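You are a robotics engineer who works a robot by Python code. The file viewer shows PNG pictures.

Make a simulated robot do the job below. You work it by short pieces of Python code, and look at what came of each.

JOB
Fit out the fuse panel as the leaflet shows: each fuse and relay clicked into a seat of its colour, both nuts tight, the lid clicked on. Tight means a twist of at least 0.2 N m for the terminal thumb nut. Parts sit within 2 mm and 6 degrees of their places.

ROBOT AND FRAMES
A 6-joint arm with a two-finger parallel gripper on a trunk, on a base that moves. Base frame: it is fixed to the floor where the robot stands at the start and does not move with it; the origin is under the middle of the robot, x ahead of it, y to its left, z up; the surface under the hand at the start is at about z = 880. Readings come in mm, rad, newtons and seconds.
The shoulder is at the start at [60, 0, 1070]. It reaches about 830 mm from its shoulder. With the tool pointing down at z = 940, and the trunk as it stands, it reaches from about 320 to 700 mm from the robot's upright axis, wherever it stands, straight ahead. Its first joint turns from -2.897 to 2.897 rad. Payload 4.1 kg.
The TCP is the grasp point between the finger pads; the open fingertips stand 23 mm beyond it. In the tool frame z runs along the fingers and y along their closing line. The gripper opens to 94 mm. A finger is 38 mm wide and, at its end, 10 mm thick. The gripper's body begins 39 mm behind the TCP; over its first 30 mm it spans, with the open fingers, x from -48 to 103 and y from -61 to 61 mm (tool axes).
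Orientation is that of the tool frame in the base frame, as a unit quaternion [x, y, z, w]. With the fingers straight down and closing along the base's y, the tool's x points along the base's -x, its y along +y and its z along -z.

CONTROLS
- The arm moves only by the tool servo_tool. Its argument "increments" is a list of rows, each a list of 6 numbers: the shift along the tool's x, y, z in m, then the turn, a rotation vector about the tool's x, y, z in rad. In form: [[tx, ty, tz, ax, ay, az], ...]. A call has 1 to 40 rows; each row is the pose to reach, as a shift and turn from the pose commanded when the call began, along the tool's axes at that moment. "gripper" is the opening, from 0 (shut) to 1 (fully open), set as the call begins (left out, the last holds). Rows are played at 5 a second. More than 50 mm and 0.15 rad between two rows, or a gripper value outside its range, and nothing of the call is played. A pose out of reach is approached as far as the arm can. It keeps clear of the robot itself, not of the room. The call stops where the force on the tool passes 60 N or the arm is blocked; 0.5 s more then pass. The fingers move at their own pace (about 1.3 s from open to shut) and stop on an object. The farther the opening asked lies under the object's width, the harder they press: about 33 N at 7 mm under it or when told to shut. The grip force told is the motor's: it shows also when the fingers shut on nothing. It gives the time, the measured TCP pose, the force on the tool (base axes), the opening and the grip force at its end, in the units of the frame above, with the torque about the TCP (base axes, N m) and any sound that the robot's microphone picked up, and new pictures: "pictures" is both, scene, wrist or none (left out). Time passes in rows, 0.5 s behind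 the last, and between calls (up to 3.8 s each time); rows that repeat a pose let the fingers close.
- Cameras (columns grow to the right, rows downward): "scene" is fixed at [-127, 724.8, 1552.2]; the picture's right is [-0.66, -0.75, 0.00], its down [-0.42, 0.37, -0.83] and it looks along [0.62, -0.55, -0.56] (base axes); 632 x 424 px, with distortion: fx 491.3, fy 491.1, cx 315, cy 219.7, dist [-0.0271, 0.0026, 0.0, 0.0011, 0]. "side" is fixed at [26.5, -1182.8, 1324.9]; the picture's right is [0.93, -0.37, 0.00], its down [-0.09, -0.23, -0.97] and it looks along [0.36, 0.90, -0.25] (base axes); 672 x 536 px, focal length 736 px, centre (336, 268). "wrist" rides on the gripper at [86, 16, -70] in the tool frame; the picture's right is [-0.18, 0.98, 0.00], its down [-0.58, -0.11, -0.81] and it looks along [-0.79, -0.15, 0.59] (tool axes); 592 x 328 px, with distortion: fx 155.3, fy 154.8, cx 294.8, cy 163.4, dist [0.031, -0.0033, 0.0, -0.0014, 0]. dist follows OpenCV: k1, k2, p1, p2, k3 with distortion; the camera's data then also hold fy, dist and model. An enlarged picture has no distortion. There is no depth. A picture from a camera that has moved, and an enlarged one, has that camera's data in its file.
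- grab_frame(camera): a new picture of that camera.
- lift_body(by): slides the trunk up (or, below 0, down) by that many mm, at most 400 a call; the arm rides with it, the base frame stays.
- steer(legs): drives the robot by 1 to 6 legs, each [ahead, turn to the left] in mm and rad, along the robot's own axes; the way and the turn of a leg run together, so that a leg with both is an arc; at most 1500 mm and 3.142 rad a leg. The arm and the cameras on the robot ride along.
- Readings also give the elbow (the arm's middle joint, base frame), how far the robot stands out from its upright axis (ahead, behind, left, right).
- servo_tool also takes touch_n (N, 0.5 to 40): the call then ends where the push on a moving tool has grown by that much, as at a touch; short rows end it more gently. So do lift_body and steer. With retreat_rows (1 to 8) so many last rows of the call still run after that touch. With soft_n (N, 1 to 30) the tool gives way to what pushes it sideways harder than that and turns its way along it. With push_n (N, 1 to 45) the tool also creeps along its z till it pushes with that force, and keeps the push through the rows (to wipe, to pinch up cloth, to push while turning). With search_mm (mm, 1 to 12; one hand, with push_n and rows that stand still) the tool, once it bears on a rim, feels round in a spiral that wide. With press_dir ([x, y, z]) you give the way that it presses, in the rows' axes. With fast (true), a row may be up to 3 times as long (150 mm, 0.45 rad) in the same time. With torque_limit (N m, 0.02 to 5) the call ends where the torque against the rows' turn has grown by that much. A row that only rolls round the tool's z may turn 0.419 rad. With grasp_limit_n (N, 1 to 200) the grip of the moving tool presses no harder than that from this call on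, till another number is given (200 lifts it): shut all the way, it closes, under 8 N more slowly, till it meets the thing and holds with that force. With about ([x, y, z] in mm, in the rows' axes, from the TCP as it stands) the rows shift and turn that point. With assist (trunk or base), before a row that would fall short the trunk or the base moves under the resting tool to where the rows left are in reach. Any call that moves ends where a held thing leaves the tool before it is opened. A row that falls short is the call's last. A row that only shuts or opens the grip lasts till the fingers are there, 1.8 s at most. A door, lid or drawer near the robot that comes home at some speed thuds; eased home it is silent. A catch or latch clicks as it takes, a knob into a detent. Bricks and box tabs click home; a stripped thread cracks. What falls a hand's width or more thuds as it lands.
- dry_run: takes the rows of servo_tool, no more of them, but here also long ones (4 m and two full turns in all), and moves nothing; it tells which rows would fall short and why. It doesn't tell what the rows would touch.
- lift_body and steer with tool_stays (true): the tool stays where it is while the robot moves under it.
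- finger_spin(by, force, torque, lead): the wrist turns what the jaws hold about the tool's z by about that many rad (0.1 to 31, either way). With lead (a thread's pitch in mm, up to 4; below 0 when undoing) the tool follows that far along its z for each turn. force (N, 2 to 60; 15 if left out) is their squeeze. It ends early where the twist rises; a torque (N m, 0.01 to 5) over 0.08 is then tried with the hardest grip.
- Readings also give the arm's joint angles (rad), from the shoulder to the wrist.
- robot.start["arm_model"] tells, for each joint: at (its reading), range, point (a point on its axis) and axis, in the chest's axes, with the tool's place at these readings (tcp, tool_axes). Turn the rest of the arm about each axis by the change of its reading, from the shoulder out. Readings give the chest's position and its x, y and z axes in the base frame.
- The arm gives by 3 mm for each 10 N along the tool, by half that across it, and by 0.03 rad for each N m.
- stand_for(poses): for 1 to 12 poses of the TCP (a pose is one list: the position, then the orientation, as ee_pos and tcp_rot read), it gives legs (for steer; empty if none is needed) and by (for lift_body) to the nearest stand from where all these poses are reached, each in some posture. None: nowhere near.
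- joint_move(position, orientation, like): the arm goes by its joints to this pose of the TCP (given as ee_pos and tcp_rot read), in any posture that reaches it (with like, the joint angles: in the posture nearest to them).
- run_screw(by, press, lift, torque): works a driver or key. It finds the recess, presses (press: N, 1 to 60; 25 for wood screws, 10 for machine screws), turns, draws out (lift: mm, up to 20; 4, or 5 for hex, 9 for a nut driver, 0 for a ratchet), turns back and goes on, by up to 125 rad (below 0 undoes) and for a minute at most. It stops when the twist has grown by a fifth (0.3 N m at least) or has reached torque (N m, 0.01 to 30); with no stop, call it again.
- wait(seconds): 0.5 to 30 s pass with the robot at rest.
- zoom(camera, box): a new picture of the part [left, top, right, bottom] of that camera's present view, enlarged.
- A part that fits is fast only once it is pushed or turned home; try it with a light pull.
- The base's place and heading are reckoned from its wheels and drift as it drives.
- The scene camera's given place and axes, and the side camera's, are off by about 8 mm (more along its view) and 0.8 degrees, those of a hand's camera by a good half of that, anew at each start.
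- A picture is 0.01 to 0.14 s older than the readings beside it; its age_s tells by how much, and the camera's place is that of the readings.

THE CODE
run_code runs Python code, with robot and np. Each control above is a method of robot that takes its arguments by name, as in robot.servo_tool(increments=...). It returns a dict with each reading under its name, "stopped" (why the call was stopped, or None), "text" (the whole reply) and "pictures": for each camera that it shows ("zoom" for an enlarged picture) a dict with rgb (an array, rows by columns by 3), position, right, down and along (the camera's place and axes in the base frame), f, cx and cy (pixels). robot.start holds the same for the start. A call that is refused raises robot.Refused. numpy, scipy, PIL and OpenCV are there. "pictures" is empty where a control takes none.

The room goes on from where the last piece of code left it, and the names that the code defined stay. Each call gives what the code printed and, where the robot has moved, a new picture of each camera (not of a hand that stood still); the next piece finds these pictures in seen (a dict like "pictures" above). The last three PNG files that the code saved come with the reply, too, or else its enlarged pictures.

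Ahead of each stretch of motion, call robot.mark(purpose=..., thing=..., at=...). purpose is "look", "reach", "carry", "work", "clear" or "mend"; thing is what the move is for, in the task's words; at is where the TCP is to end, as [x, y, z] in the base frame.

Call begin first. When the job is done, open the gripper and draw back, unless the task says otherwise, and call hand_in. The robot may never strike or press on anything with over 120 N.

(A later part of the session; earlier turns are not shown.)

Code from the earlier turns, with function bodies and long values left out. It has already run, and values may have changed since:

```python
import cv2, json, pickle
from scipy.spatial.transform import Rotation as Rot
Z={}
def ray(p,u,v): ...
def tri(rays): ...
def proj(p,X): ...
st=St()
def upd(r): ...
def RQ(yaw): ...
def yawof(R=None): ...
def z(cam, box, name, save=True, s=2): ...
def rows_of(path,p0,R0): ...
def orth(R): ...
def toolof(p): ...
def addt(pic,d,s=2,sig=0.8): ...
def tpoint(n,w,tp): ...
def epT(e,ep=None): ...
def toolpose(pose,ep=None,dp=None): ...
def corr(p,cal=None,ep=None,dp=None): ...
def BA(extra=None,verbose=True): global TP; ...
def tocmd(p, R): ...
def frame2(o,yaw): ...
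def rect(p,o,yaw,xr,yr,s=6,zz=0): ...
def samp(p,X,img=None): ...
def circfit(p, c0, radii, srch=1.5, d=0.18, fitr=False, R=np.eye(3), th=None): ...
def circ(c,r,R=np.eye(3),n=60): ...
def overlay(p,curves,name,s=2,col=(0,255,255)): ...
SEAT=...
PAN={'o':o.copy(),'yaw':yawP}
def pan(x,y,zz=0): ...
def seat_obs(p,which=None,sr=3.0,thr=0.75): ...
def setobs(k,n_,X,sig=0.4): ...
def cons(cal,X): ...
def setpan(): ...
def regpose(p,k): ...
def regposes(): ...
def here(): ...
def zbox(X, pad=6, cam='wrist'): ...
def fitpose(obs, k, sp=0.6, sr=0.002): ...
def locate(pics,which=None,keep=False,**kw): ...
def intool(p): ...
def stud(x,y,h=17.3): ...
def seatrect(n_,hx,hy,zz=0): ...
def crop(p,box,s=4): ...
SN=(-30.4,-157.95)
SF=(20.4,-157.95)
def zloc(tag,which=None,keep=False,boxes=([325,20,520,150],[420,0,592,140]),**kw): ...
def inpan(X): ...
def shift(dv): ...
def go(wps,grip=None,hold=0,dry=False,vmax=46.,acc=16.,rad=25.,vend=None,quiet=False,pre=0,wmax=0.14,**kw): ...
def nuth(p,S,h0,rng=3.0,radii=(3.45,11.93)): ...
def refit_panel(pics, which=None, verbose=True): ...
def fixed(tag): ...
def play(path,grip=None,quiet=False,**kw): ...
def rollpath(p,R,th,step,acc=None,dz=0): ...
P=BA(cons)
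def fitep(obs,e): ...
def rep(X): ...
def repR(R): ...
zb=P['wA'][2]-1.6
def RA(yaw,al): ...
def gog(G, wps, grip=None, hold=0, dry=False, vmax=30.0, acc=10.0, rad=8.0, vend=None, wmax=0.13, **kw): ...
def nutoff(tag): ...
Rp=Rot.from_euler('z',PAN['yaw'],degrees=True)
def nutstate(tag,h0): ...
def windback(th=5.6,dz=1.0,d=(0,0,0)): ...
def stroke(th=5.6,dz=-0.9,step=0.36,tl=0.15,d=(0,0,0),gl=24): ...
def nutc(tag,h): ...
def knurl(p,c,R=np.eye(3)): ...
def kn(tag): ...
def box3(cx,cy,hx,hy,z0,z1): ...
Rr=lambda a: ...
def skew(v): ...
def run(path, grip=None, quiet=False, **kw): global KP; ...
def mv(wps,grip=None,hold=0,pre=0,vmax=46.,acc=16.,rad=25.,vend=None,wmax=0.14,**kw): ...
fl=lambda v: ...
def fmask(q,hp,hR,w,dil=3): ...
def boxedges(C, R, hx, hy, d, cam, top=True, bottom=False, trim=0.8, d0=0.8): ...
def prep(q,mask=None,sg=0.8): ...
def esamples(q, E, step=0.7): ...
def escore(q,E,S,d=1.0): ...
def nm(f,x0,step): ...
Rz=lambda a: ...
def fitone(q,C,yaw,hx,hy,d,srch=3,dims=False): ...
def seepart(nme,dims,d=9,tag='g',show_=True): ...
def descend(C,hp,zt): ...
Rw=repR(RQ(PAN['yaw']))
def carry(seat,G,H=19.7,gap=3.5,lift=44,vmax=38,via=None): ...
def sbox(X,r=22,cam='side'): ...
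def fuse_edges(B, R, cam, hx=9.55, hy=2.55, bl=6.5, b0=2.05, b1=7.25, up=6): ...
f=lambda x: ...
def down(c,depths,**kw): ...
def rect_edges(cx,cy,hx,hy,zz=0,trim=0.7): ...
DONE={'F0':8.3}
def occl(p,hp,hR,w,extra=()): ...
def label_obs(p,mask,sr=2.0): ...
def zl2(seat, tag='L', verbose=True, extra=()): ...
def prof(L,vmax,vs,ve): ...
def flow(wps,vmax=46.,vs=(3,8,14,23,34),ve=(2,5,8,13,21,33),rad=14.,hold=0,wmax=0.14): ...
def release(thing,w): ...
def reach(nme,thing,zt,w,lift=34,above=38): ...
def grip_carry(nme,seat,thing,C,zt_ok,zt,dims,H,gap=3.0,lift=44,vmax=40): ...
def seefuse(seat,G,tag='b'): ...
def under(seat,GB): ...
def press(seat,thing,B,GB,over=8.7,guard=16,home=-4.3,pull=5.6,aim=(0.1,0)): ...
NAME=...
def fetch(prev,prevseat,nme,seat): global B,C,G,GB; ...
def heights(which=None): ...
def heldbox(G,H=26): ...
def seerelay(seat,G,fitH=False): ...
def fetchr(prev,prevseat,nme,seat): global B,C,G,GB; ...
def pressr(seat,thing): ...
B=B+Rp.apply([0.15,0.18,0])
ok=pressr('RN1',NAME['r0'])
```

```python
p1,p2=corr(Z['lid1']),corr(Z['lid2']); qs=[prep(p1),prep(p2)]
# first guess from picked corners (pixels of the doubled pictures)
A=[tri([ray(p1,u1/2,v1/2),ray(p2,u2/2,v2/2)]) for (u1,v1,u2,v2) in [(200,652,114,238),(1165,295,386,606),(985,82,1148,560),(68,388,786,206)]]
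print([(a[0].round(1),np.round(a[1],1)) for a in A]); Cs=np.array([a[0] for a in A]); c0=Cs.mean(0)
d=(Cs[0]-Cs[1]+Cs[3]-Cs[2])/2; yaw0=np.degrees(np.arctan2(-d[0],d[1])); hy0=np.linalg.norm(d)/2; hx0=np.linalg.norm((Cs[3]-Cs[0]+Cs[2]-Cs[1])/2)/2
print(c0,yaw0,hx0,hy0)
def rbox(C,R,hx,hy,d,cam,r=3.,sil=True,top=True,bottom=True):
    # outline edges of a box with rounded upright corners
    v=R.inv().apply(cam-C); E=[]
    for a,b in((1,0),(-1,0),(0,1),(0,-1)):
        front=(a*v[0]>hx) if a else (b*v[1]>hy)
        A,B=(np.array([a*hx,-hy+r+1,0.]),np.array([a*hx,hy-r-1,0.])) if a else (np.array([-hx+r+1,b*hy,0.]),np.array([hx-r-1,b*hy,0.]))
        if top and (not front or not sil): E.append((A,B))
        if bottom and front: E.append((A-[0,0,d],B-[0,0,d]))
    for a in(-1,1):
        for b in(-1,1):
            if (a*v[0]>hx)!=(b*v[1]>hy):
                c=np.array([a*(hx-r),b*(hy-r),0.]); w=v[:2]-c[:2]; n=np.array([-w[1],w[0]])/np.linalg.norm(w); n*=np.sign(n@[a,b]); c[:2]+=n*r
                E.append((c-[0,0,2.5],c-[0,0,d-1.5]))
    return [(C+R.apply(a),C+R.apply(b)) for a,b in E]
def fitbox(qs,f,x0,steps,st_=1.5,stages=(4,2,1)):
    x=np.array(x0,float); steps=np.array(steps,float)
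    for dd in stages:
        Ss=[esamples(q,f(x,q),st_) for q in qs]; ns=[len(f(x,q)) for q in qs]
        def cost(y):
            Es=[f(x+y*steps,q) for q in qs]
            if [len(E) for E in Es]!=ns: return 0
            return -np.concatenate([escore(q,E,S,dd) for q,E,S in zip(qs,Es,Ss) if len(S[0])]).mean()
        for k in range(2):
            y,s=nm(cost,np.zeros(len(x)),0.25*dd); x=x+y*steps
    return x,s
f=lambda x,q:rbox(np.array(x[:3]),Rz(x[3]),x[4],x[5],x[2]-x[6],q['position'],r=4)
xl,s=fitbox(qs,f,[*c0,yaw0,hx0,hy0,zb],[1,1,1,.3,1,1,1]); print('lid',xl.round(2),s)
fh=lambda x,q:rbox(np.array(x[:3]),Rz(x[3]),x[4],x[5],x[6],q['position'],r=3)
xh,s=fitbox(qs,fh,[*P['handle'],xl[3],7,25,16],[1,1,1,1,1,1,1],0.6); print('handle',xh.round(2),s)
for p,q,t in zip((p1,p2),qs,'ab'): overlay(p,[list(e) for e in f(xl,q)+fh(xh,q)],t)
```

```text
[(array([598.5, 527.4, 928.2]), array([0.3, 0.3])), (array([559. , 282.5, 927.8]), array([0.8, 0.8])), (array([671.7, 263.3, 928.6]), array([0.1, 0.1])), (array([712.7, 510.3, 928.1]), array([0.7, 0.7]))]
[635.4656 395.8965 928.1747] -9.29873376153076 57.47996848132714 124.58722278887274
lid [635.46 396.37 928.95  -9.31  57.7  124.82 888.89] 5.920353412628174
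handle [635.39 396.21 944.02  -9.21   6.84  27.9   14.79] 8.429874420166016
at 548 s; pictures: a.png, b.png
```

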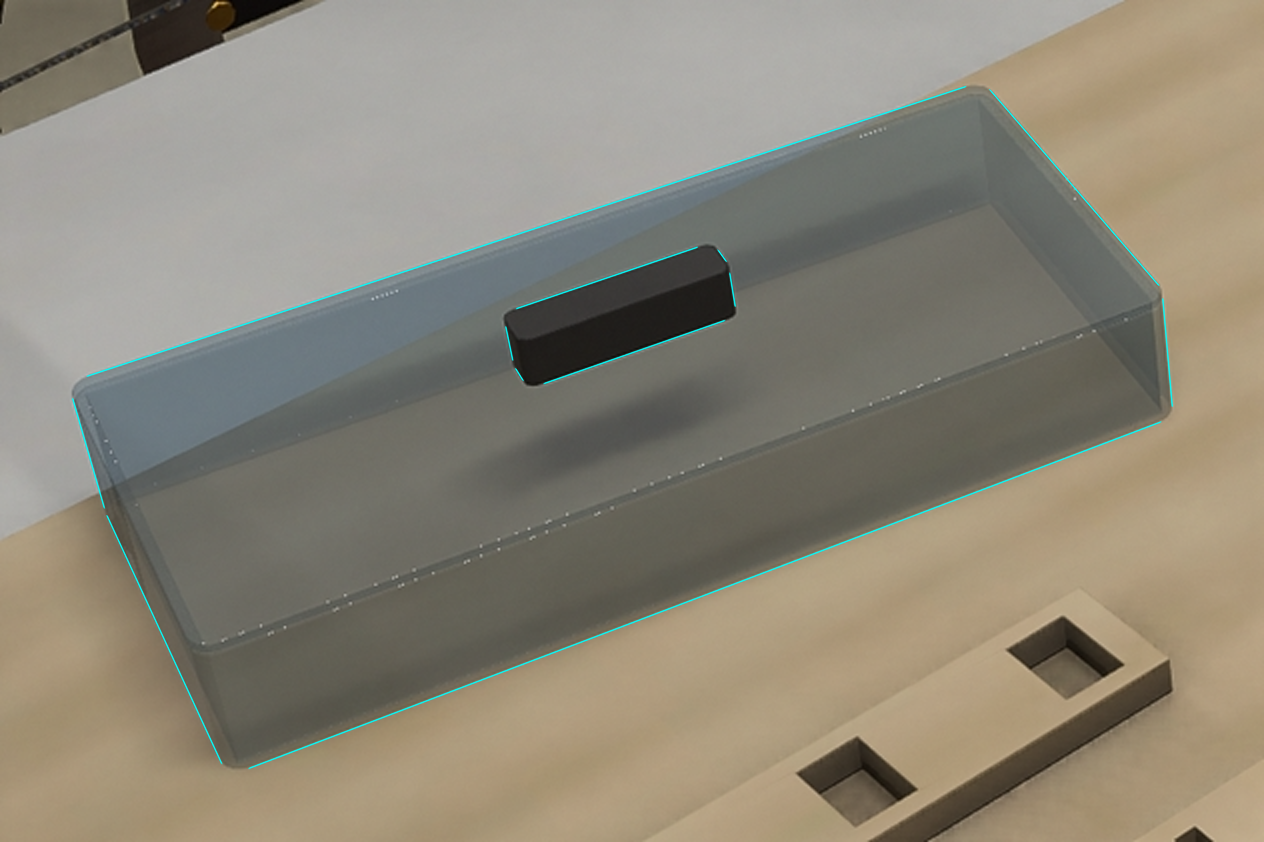

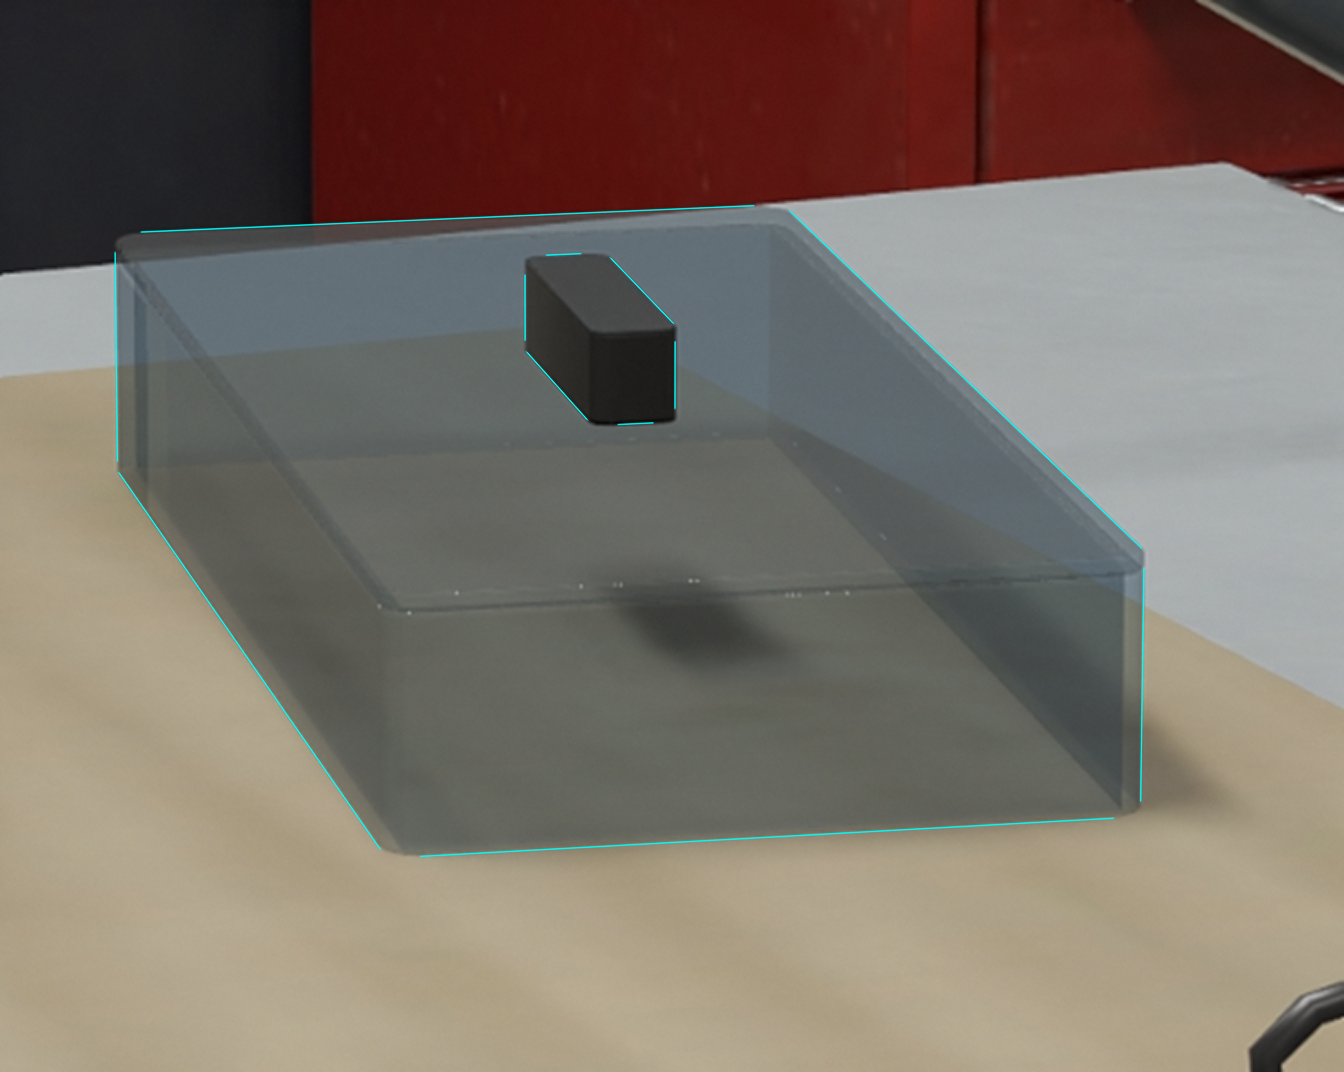

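```python
DONE['RN1']=21.6
release(NAME['r0'],25); assert 22<st.w<29.5
HD=np.array([635.42,396.3,944.0]); LY=-9.3; Rl=repR(RQ(LY+90))
tg=rep(HD+[0,0,10.3]); robot.mark(purpose='reach',thing='lid',at=fl(tg))
pth=flow([(st.cp+[0,0,46],st.cR),(tg+[0,0,46],Rl),(tg,Rl)],ve=(2,5,9,14,22,33))
print(robot.dry_run(increments=rows_of(pth,st.cp,st.cR))['text'])
run(pth,grip=25)
print(heights())
hp,hR=here(); print(hR.inv().apply(HD-hp).round(2))
p=corr(z('wrist',[235,70,355,166],'wh',save=False))
overlay(p,[list(e) for e in rbox(HD,Rz(LY),6.9,27.9,15,p['position'],r=3,sil=False)],'a')
z('side',[325,320,520,425],'b'); z('scene',[380,148,485,218],'c')
```

```text
t 549.6 p [517.9, -327.3, 945.3] yaw 14.36 tilt [-0.23 -0.03] F [0.5, 0.0, 0.2] T [0.0, -0.01, 0.01] w 24.8 gf 0.0 stop None {'mean force': [0.2, -0.32, -0.81], "joints allow a turn about the tool's z of": [4.014, -1.92]}
   meas-cmd [-0.39 -0.36  0.59] [-0.04  0.22 -0.1 ] q6 -1.042
every row is in reach
t 555.0 p [635.5, 396.5, 953.4] yaw 80.67 tilt [0.01 0.16] F [0.7, 0.0, -0.3] T [-0.01, -0.03, 0.02] w 24.8 gf 0.1 stop None {"joints allow a turn about the tool's z of": [3.84, -2.094]}
   meas-cmd [ 0.6  -0.44 -0.9 ] [ 0.16 -0.01 -0.11] q6 -0.899
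{'F0': 8.25, 'F1': 8.25, 'F2': 8.2, 'F3': 8.25, 'F4': 8.15, 'N0': 8.0, 'N1': 8.1, 'N2': 8.15, 'N3': 7.95, 'N4': 8.1, 'RF0': 21.35, 'RF1': 21.4, 'RN0': 21.3, 'RN1': 21.35}
[ 0.61 -0.13 10.42]
at 555 s; pictures: scene, wrist, side, a.png, b.png, c.png
```

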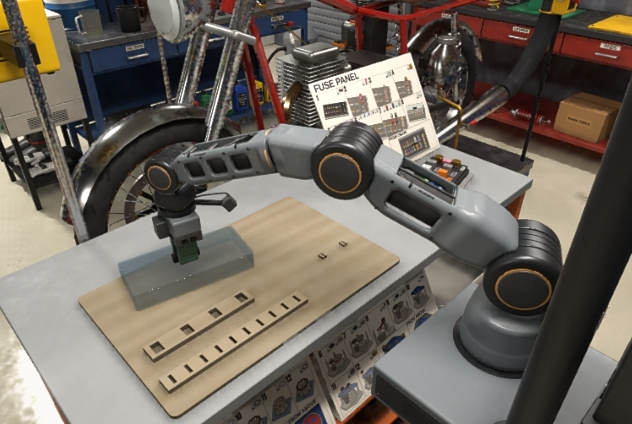

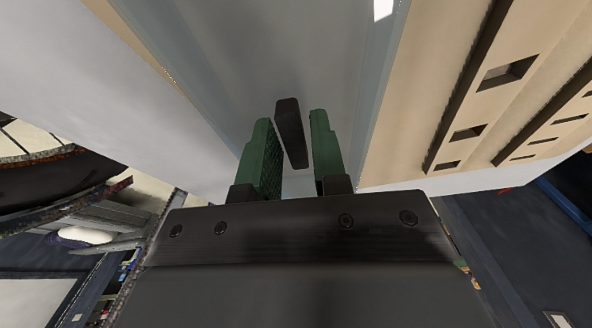

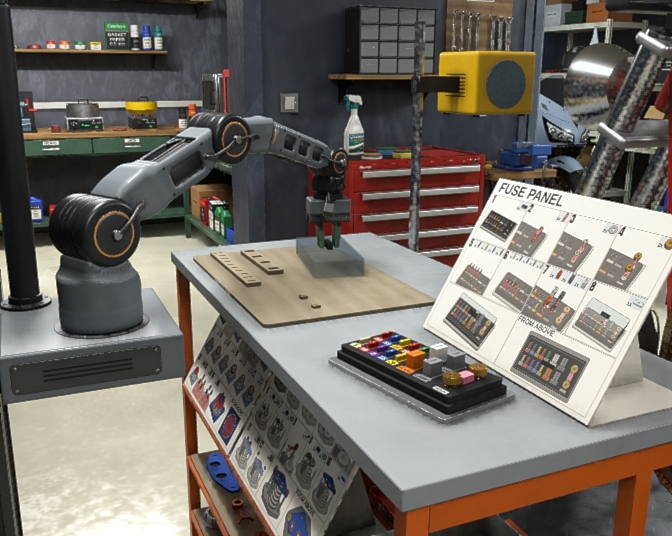

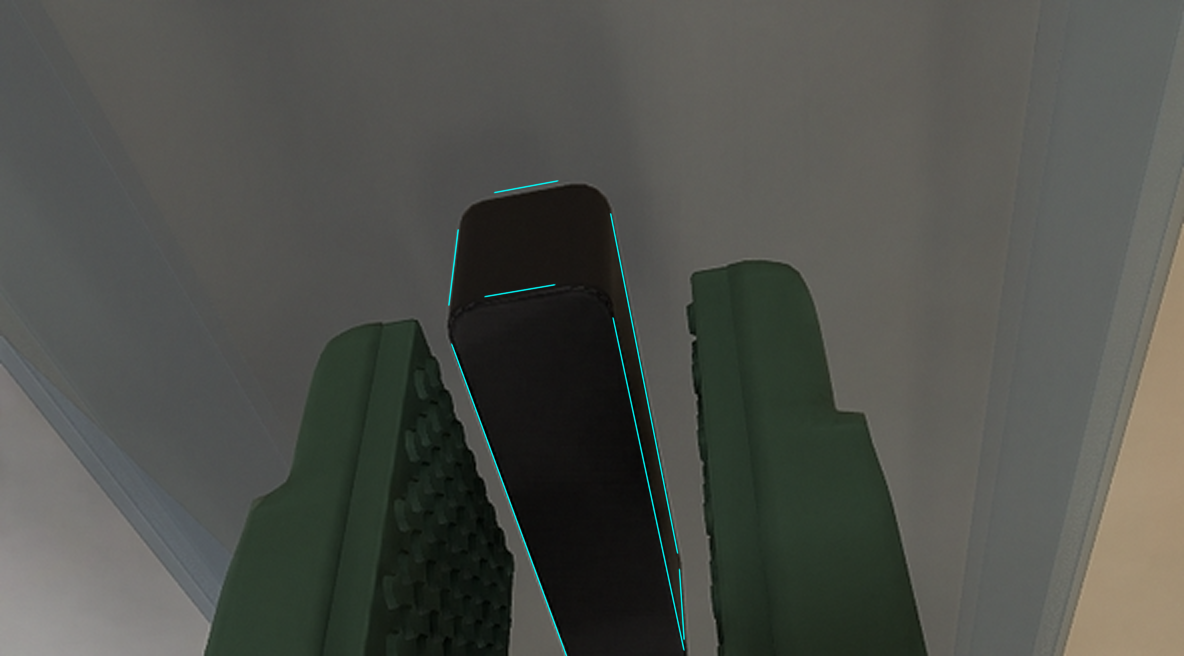

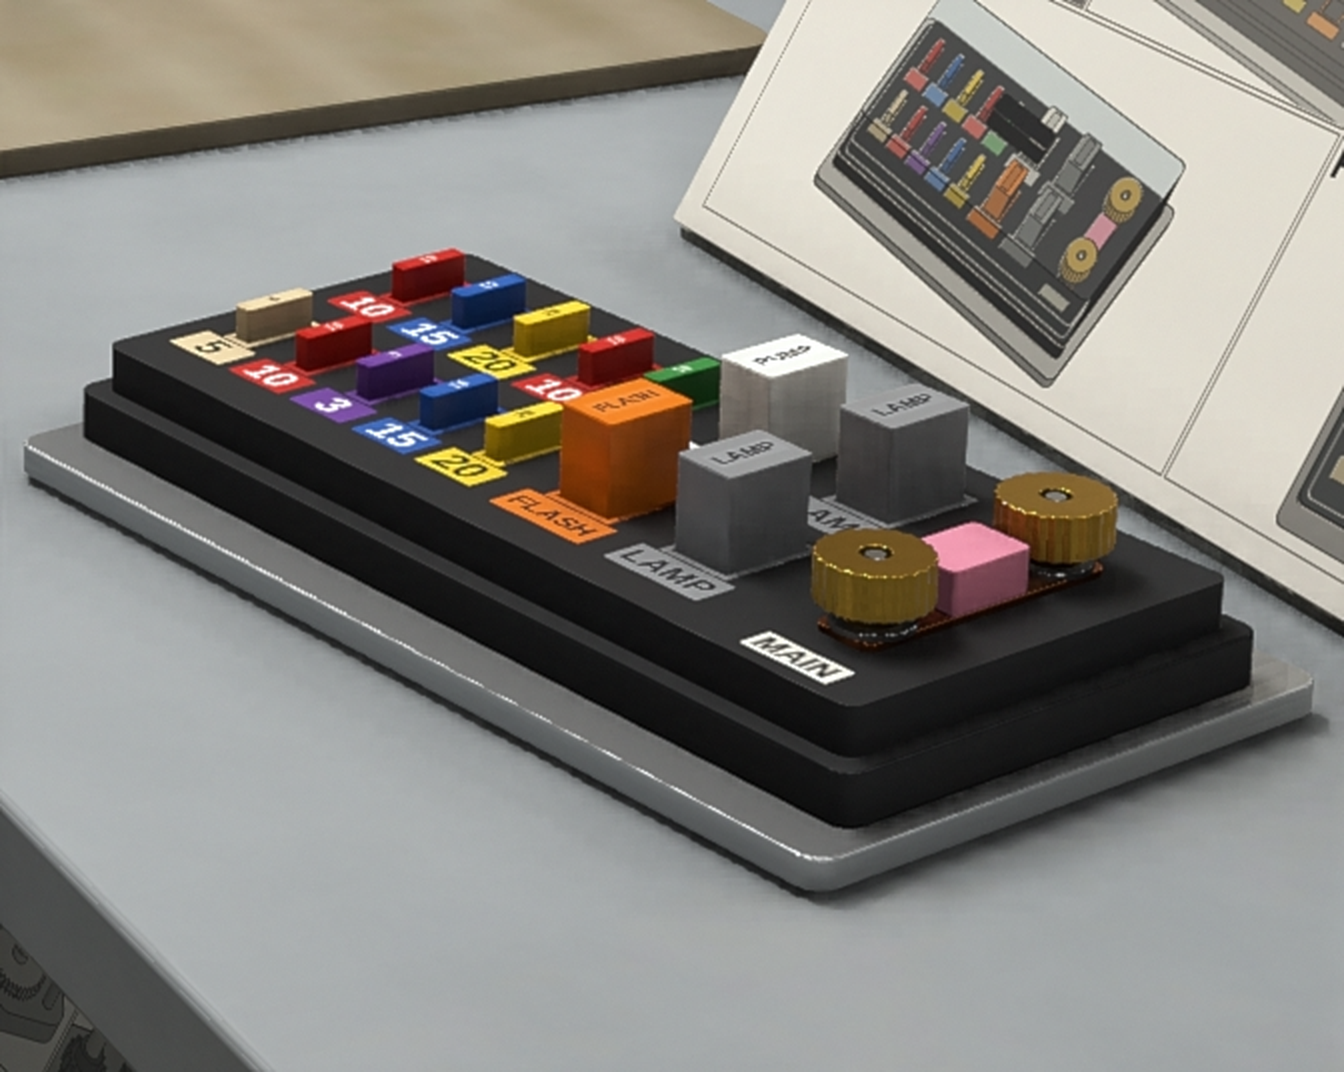

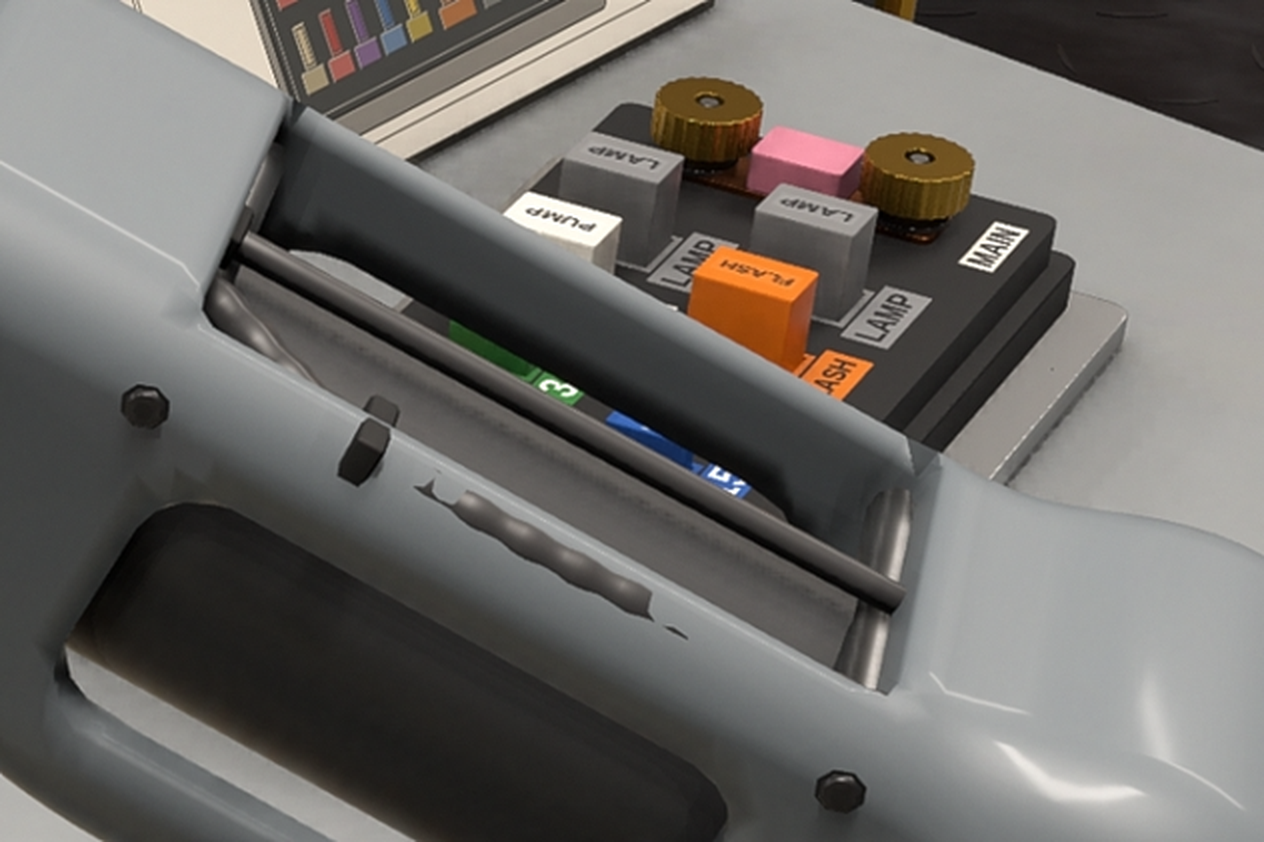

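```python
ps=[corr(z('side',bx,'st%d'%i,save=False)) for i,bx in enumerate(([325,322,425,402],[420,345,520,425]))]
ps.append(corr(Z['c']))
old=[k for k in Z if k.startswith('scP')]; print(old,[Z[k]['pose'] for k in old])
ps[2]=corr(Z[old[-1]])
def pm(p):
    m=occl(p,np.zeros(3)+[0,0,5000],Rw,10) if False else np.zeros(p['rgb'].shape[:2],np.uint8)
    if p['cam']=='side':
        for k,h in DONE.items():
            hx,hy=(11.8,8.2) if k[0]=='R' else (9.9,2.9)
            cv2.fillConvexPoly(m,cv2.convexHull(np.round(proj(p,np.array(seatrect(k,hx,hy,0)+seatrect(k,hx,hy,h+.5)))).astype(np.int32)),1)
    for S_ in (SN,SF): cv2.fillConvexPoly(m,cv2.convexHull(np.round(proj(p,np.vstack([circ(pan(*S_,0),13),circ(pan(*S_,18),13)]))).astype(np.int32)),1)
    return cv2.dilate(m,np.ones((7,7),np.uint8))
qs=[prep(p,pm(p)) for p in ps]
fs=lambda x,q:rbox(pan(x[0],x[1],0),Rp*Rz(x[2]),x[3],x[4],x[5],q['position'],r=3,sil=False)
xs,s=fitbox(qs,fs,[-4.8,-59,0,53.8,120,10],[1,1,.2,1,1,1],stages=(2,1)); print('step',xs.round(2),s)
fb=lambda x,q:[e for e in rbox(pan(x[0],x[1],-xs[5]),Rp*Rz(x[2]),x[3],x[4],x[5],q['position'],r=3,sil=False) if inpan((e[0]+e[1])/2)[0]<40 and (q['cam']=='scene' and inpan((e[0]+e[1])/2)[1]>-170 or q['cam']=='side' and inpan((e[0]+e[1])/2)[1]<55) or abs(e[0][2]-e[1][2])>1]
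xb,s=fitbox(qs,fb,[-4.8,-59,0,58,124,11],[1,1,.2,1,1,1],stages=(3,2,1)); print('block',xb.round(2),s)
for p,q,t in zip(ps,qs,'abc'): overlay(p,[list(e) for e in fs(xs,q)+fb(xb,q)],t)
```

```text
['scP32', 'scP38'] [35, 48]
step [ -5.25 -60.08  -0.    53.96 121.07  10.83] 6.869579792022705
block [ -6.58 -59.21   0.05  57.6  125.56  11.75] 7.3215861320495605
at 555 s; pictures: a.png, b.png, c.png
```

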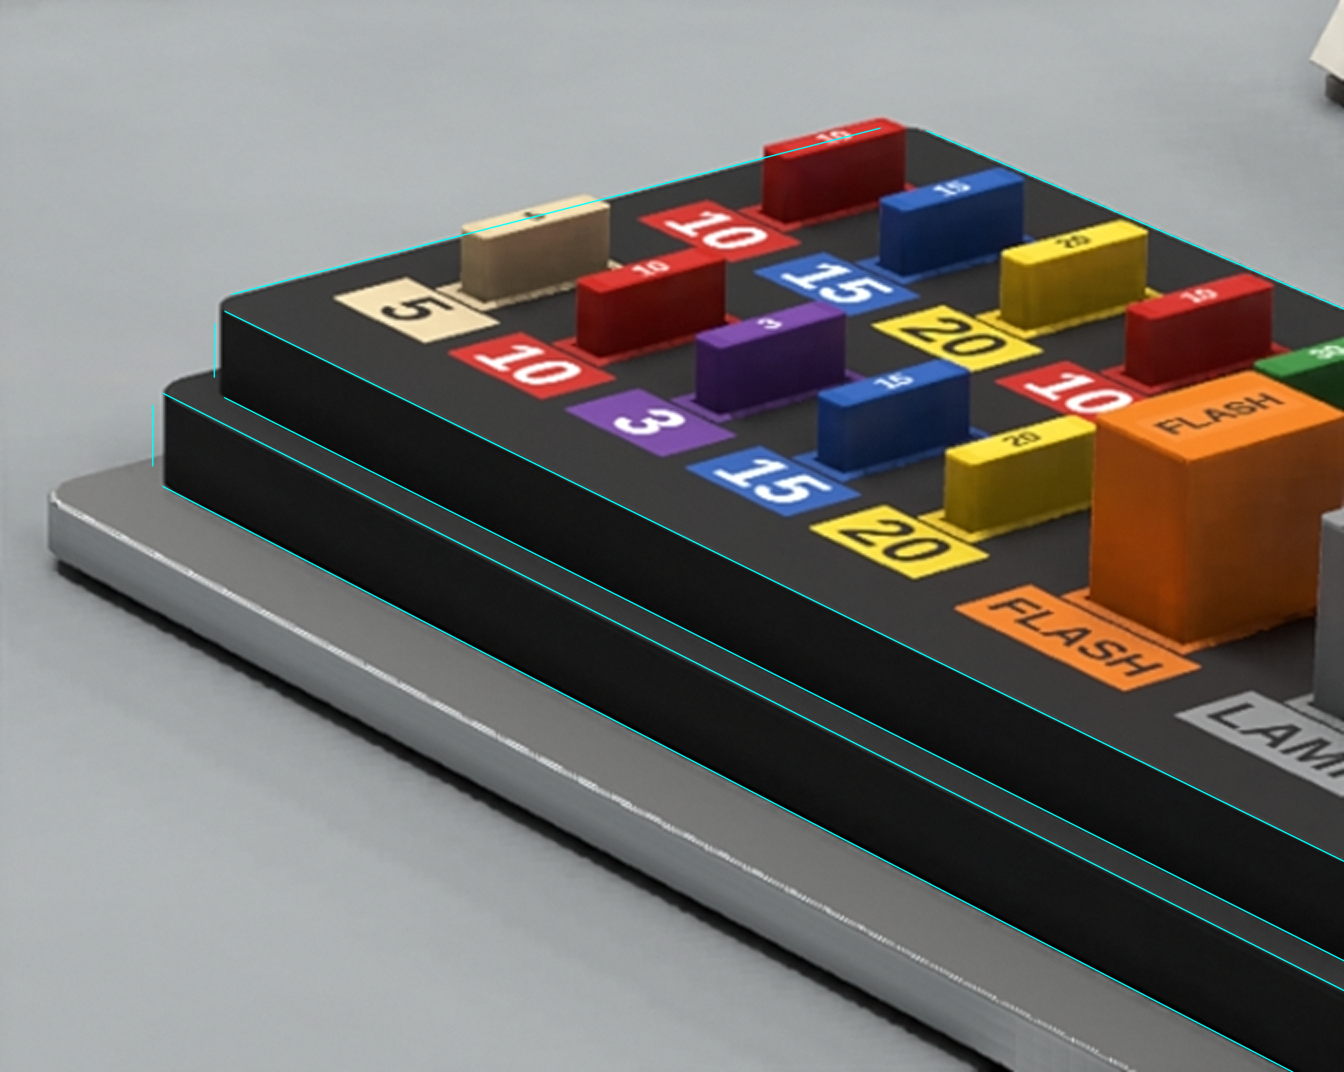

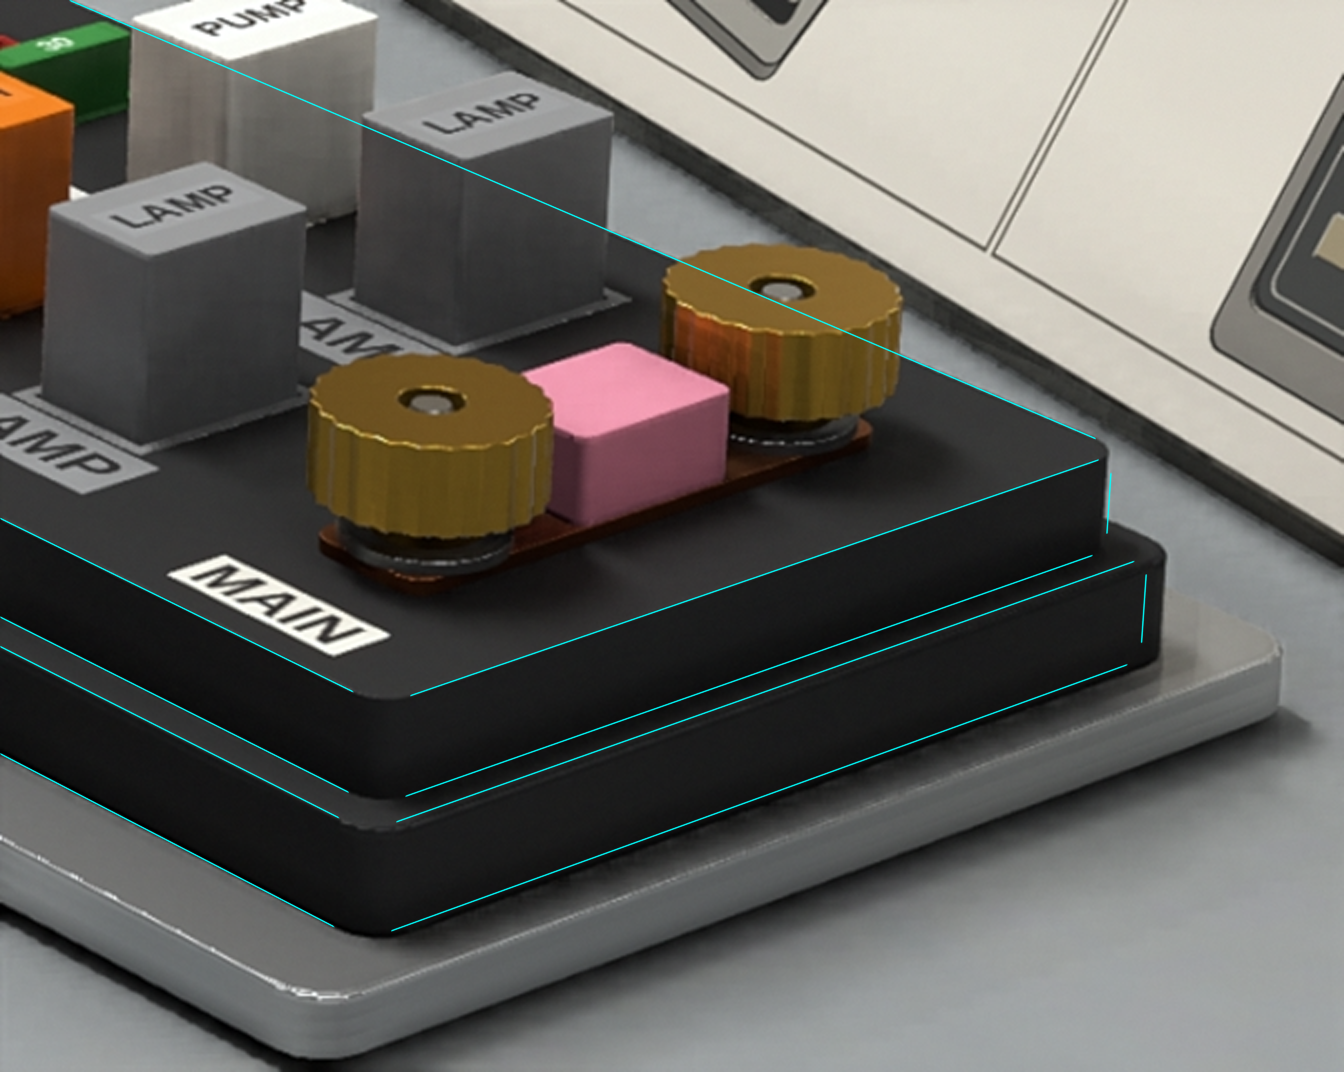

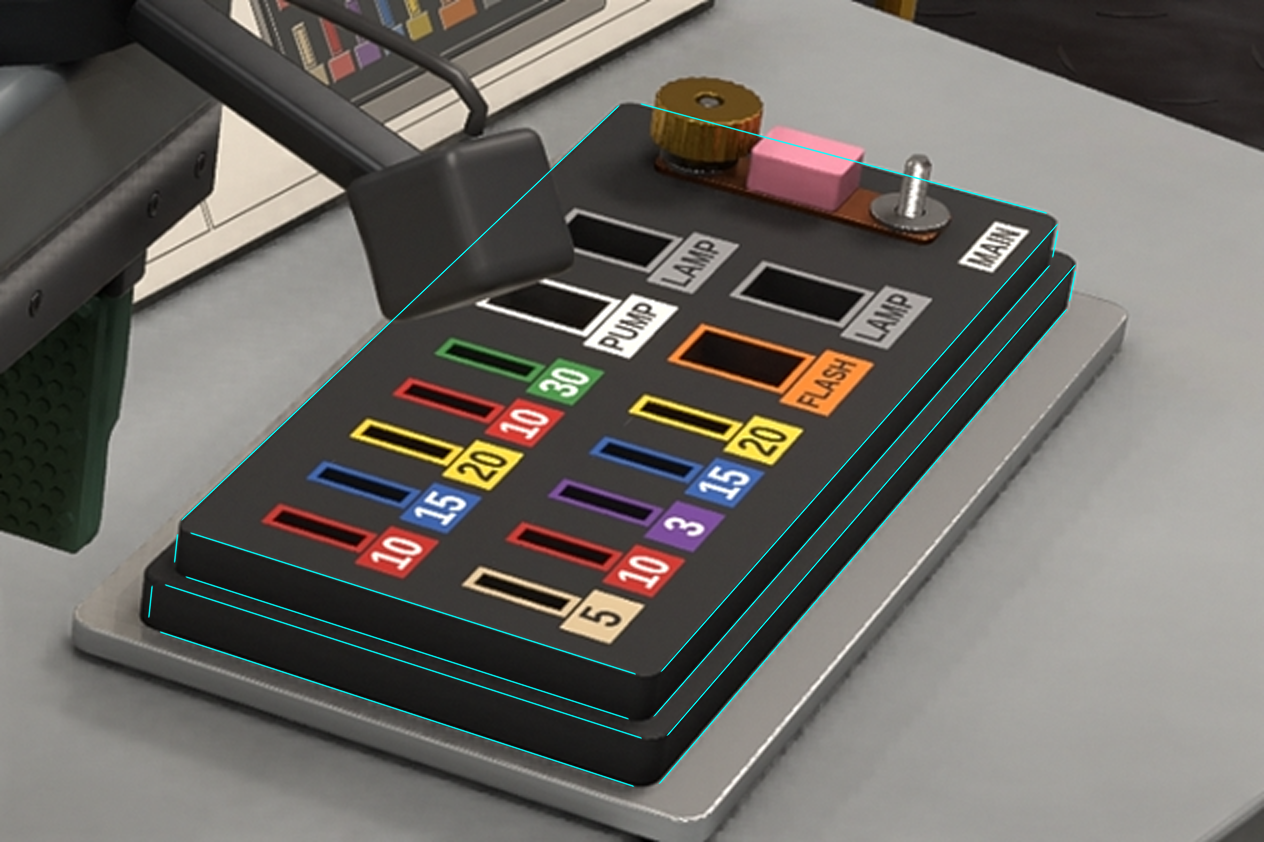

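```python
LC=(-5.05,-60.0)
run([(st.cp,st.cR)]*2,grip=0,grasp_limit_n=200); assert 11<st.w<15
GL=np.array([0.1,0,65.3]); Rt=repR(RQ(PAN['yaw']+90))
tg=rep(pan(*LC,4.0))-Rt.apply(GL)
robot.mark(purpose='carry',thing='lid',at=fl(tg-[0,0,15]))
top=1016.
pth=flow([(np.r_[st.cp[:2],top-12],st.cR),(np.array([548,120,top]),repR(RQ(PAN['yaw']+90-11))),(np.r_[tg[:2],top+4],Rt),(tg,Rt)],vmax=36,vs=(2,5,9,14,20,28),ve=(2,4,7,11,16,22,29),rad=9,hold=2)
print(len(pth),robot.dry_run(increments=rows_of(pth,st.cp,st.cR))['text'])
print(np.array([inpan(p)+[0,0,-65.3] for p,R in pth[-11:]]).round(1))
run(pth)
z('side',[325,295,520,425],'b'); z('scene',[380,138,485,218],'c')
```

```text
t 556.1 p [635.4, 396.6, 953.4] yaw 80.67 tilt [0.01 0.16] F [0.6, -1.0, 1.0] T [-0.21, 0.11, -0.05] w 13.6 gf 32.8 stop None {'mean force': [-0.07, 0.0, 0.28], "joints allow a turn about the tool's z of": [3.84, -2.094]}
   meas-cmd [ 0.24 -0.18 -0.56] [ 0.17 -0.02 -0.1 ] q6 -0.897
32 every row is in reach
[[ 24.1  27.5  41.6]
 [ 13.1  -5.7  41.9]
 [  4.3 -32.5  42.2]
 [ -2.4 -52.8  39.9]
 [ -4.6 -59.5  28. ]
 [ -4.6 -59.5  17. ]
 [ -4.6 -59.5  10. ]
 [ -4.6 -59.5   6. ]
 [ -4.6 -59.5   4. ]
 [ -4.6 -59.5   4. ]
 [ -4.6 -59.5   4. ]]
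t 562.6 p [521.2, -271.3, 981.0] yaw 104.38 tilt [-0.18  0.14] F [-0.8, -0.1, -1.8] T [0.01, -0.02, 0.01] w 13.6 gf 32.8 stop None {'mean force': [-0.21, -0.34, -1.85], "joints allow a turn about the tool's z of": [5.411, -0.349]}
   meas-cmd [-0.51  1.11 -0.52] [ 0.14  0.18 -0.07] q6 -2.539
at 563 s; pictures: scene, wrist, side, b.png, c.png
```

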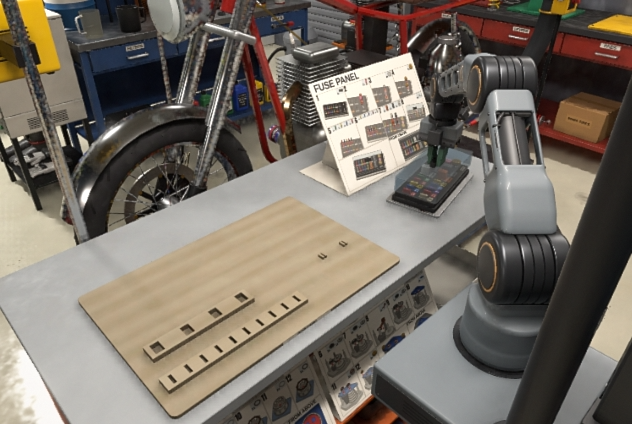

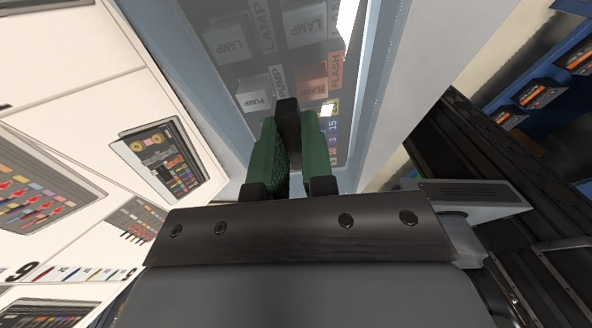

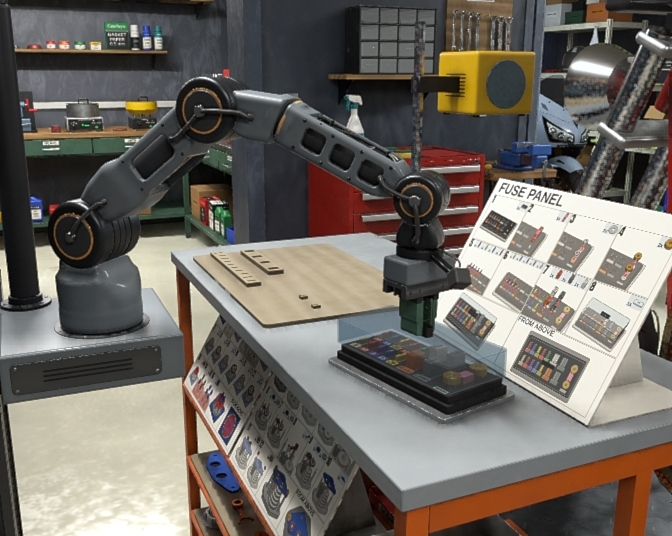

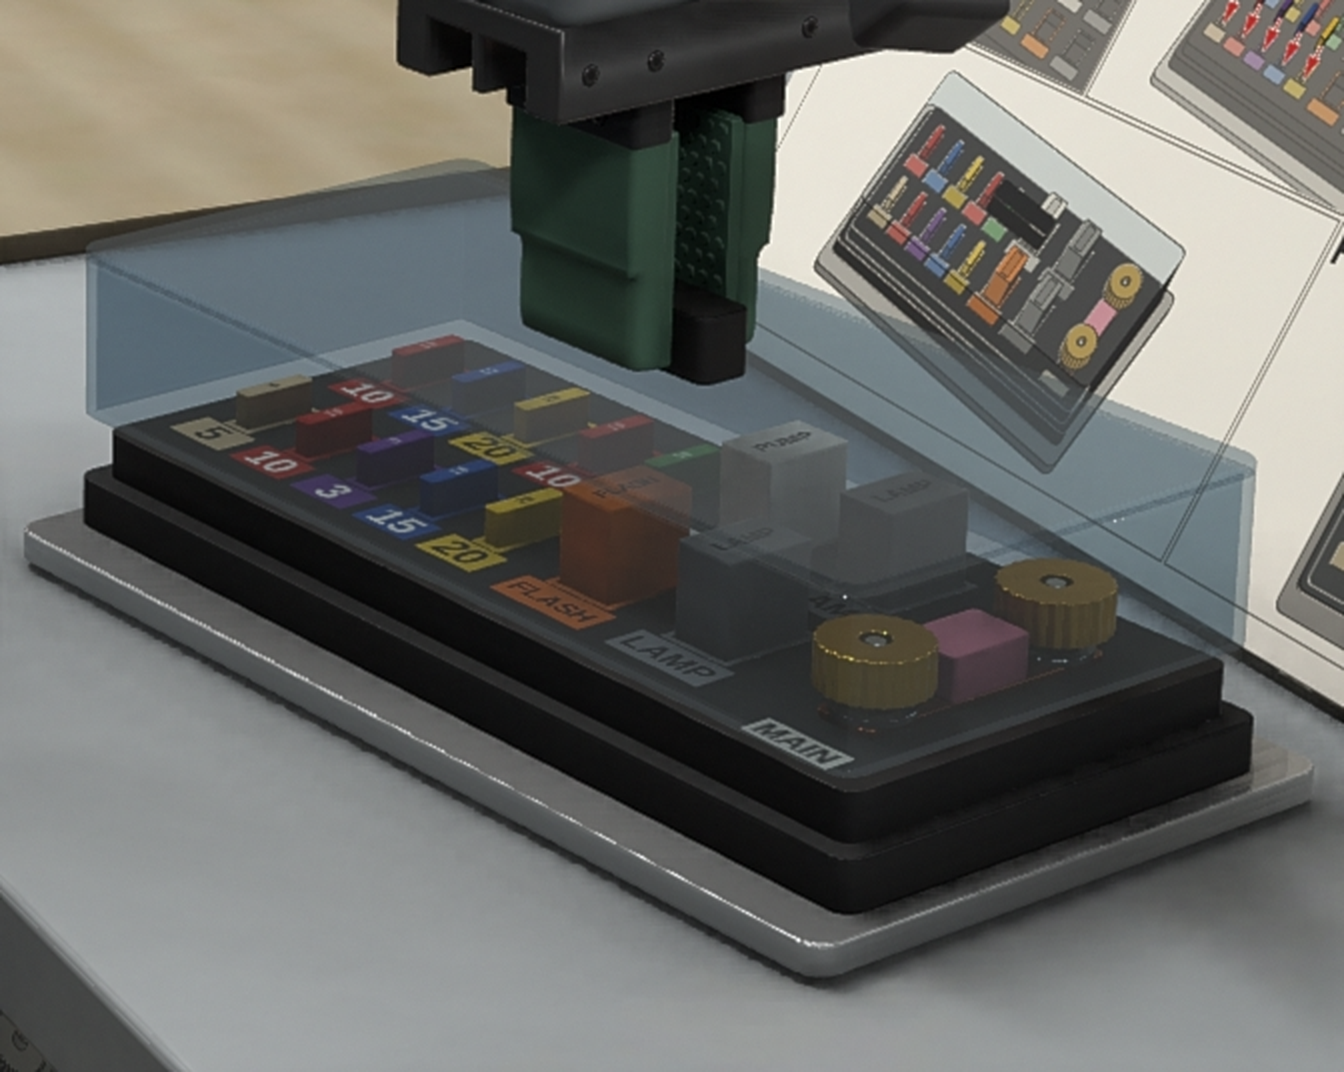

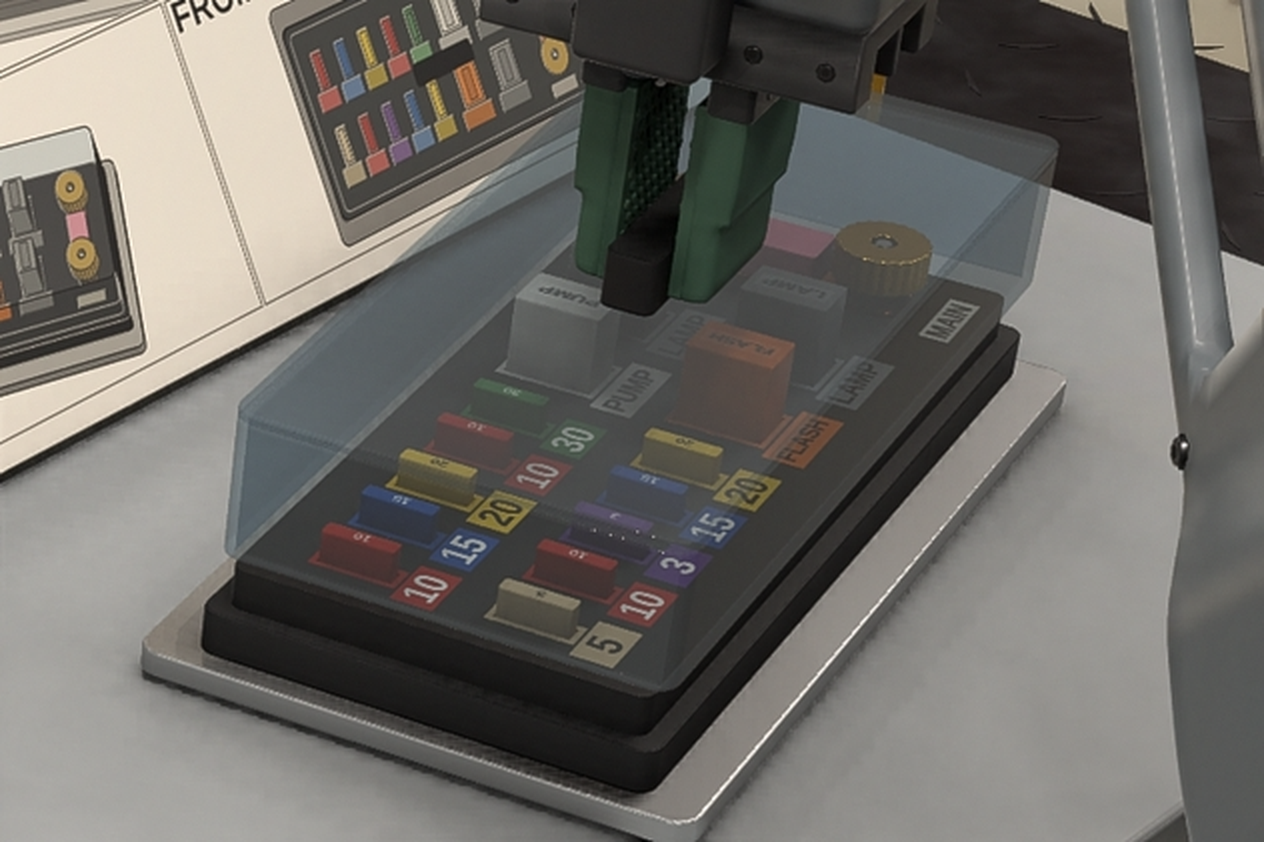

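```python
def seelid(x0=None,stages=(2,1),show_=True):
    hp,hR=here()
    ps=[corr(z('side',[328,305,428,385],'l1',save=False)),corr(z('side',[415,325,515,405],'l2',save=False)),corr(z('scene',[388,142,478,208],'l3',save=False))]
    qs=[prep(p,fmask(p,hp,hR,st.w,dil=6)) for p in ps]
    if x0 is None:
        b=inpan(hp+hR.apply(GL)); x0=[b[0],b[1],b[2],yawof(hR)-90-PAN['yaw'],0,0]
    def f(x,q):
        R=Rp*Rot.from_euler('zxy',x[3:6],degrees=True); return rbox(pan(*x[:3])+R.apply([0,0,40.06]),R,57.7,124.82,40.06,q['position'],r=4)
    x,s=fitbox(qs,f,x0,[1,1,1,.3,.3,.5],1.2,stages=stages)
    print('from the hand',(np.array(x0)-[*LC,0,0,0,0]).round(2),'| seen: rim centre - step centre, yaw, tilts',(x-[*LC,0,0,0,0]).round(2),'score %.2f'%s)
    if show_:
        for p,q,t in zip(ps,qs,'abc'): overlay(p,[list(e) for e in f(x,q)],t)
    return x
xL=seelid()
```

```text
from the hand [-0.25  1.23  3.9  -0.    0.    0.  ] | seen: rim centre - step centre, yaw, tilts [-1.82 -0.25  4.99 -0.05 -0.21  0.08] score 5.73
at 563 s; pictures: a.png, b.png, c.png
```

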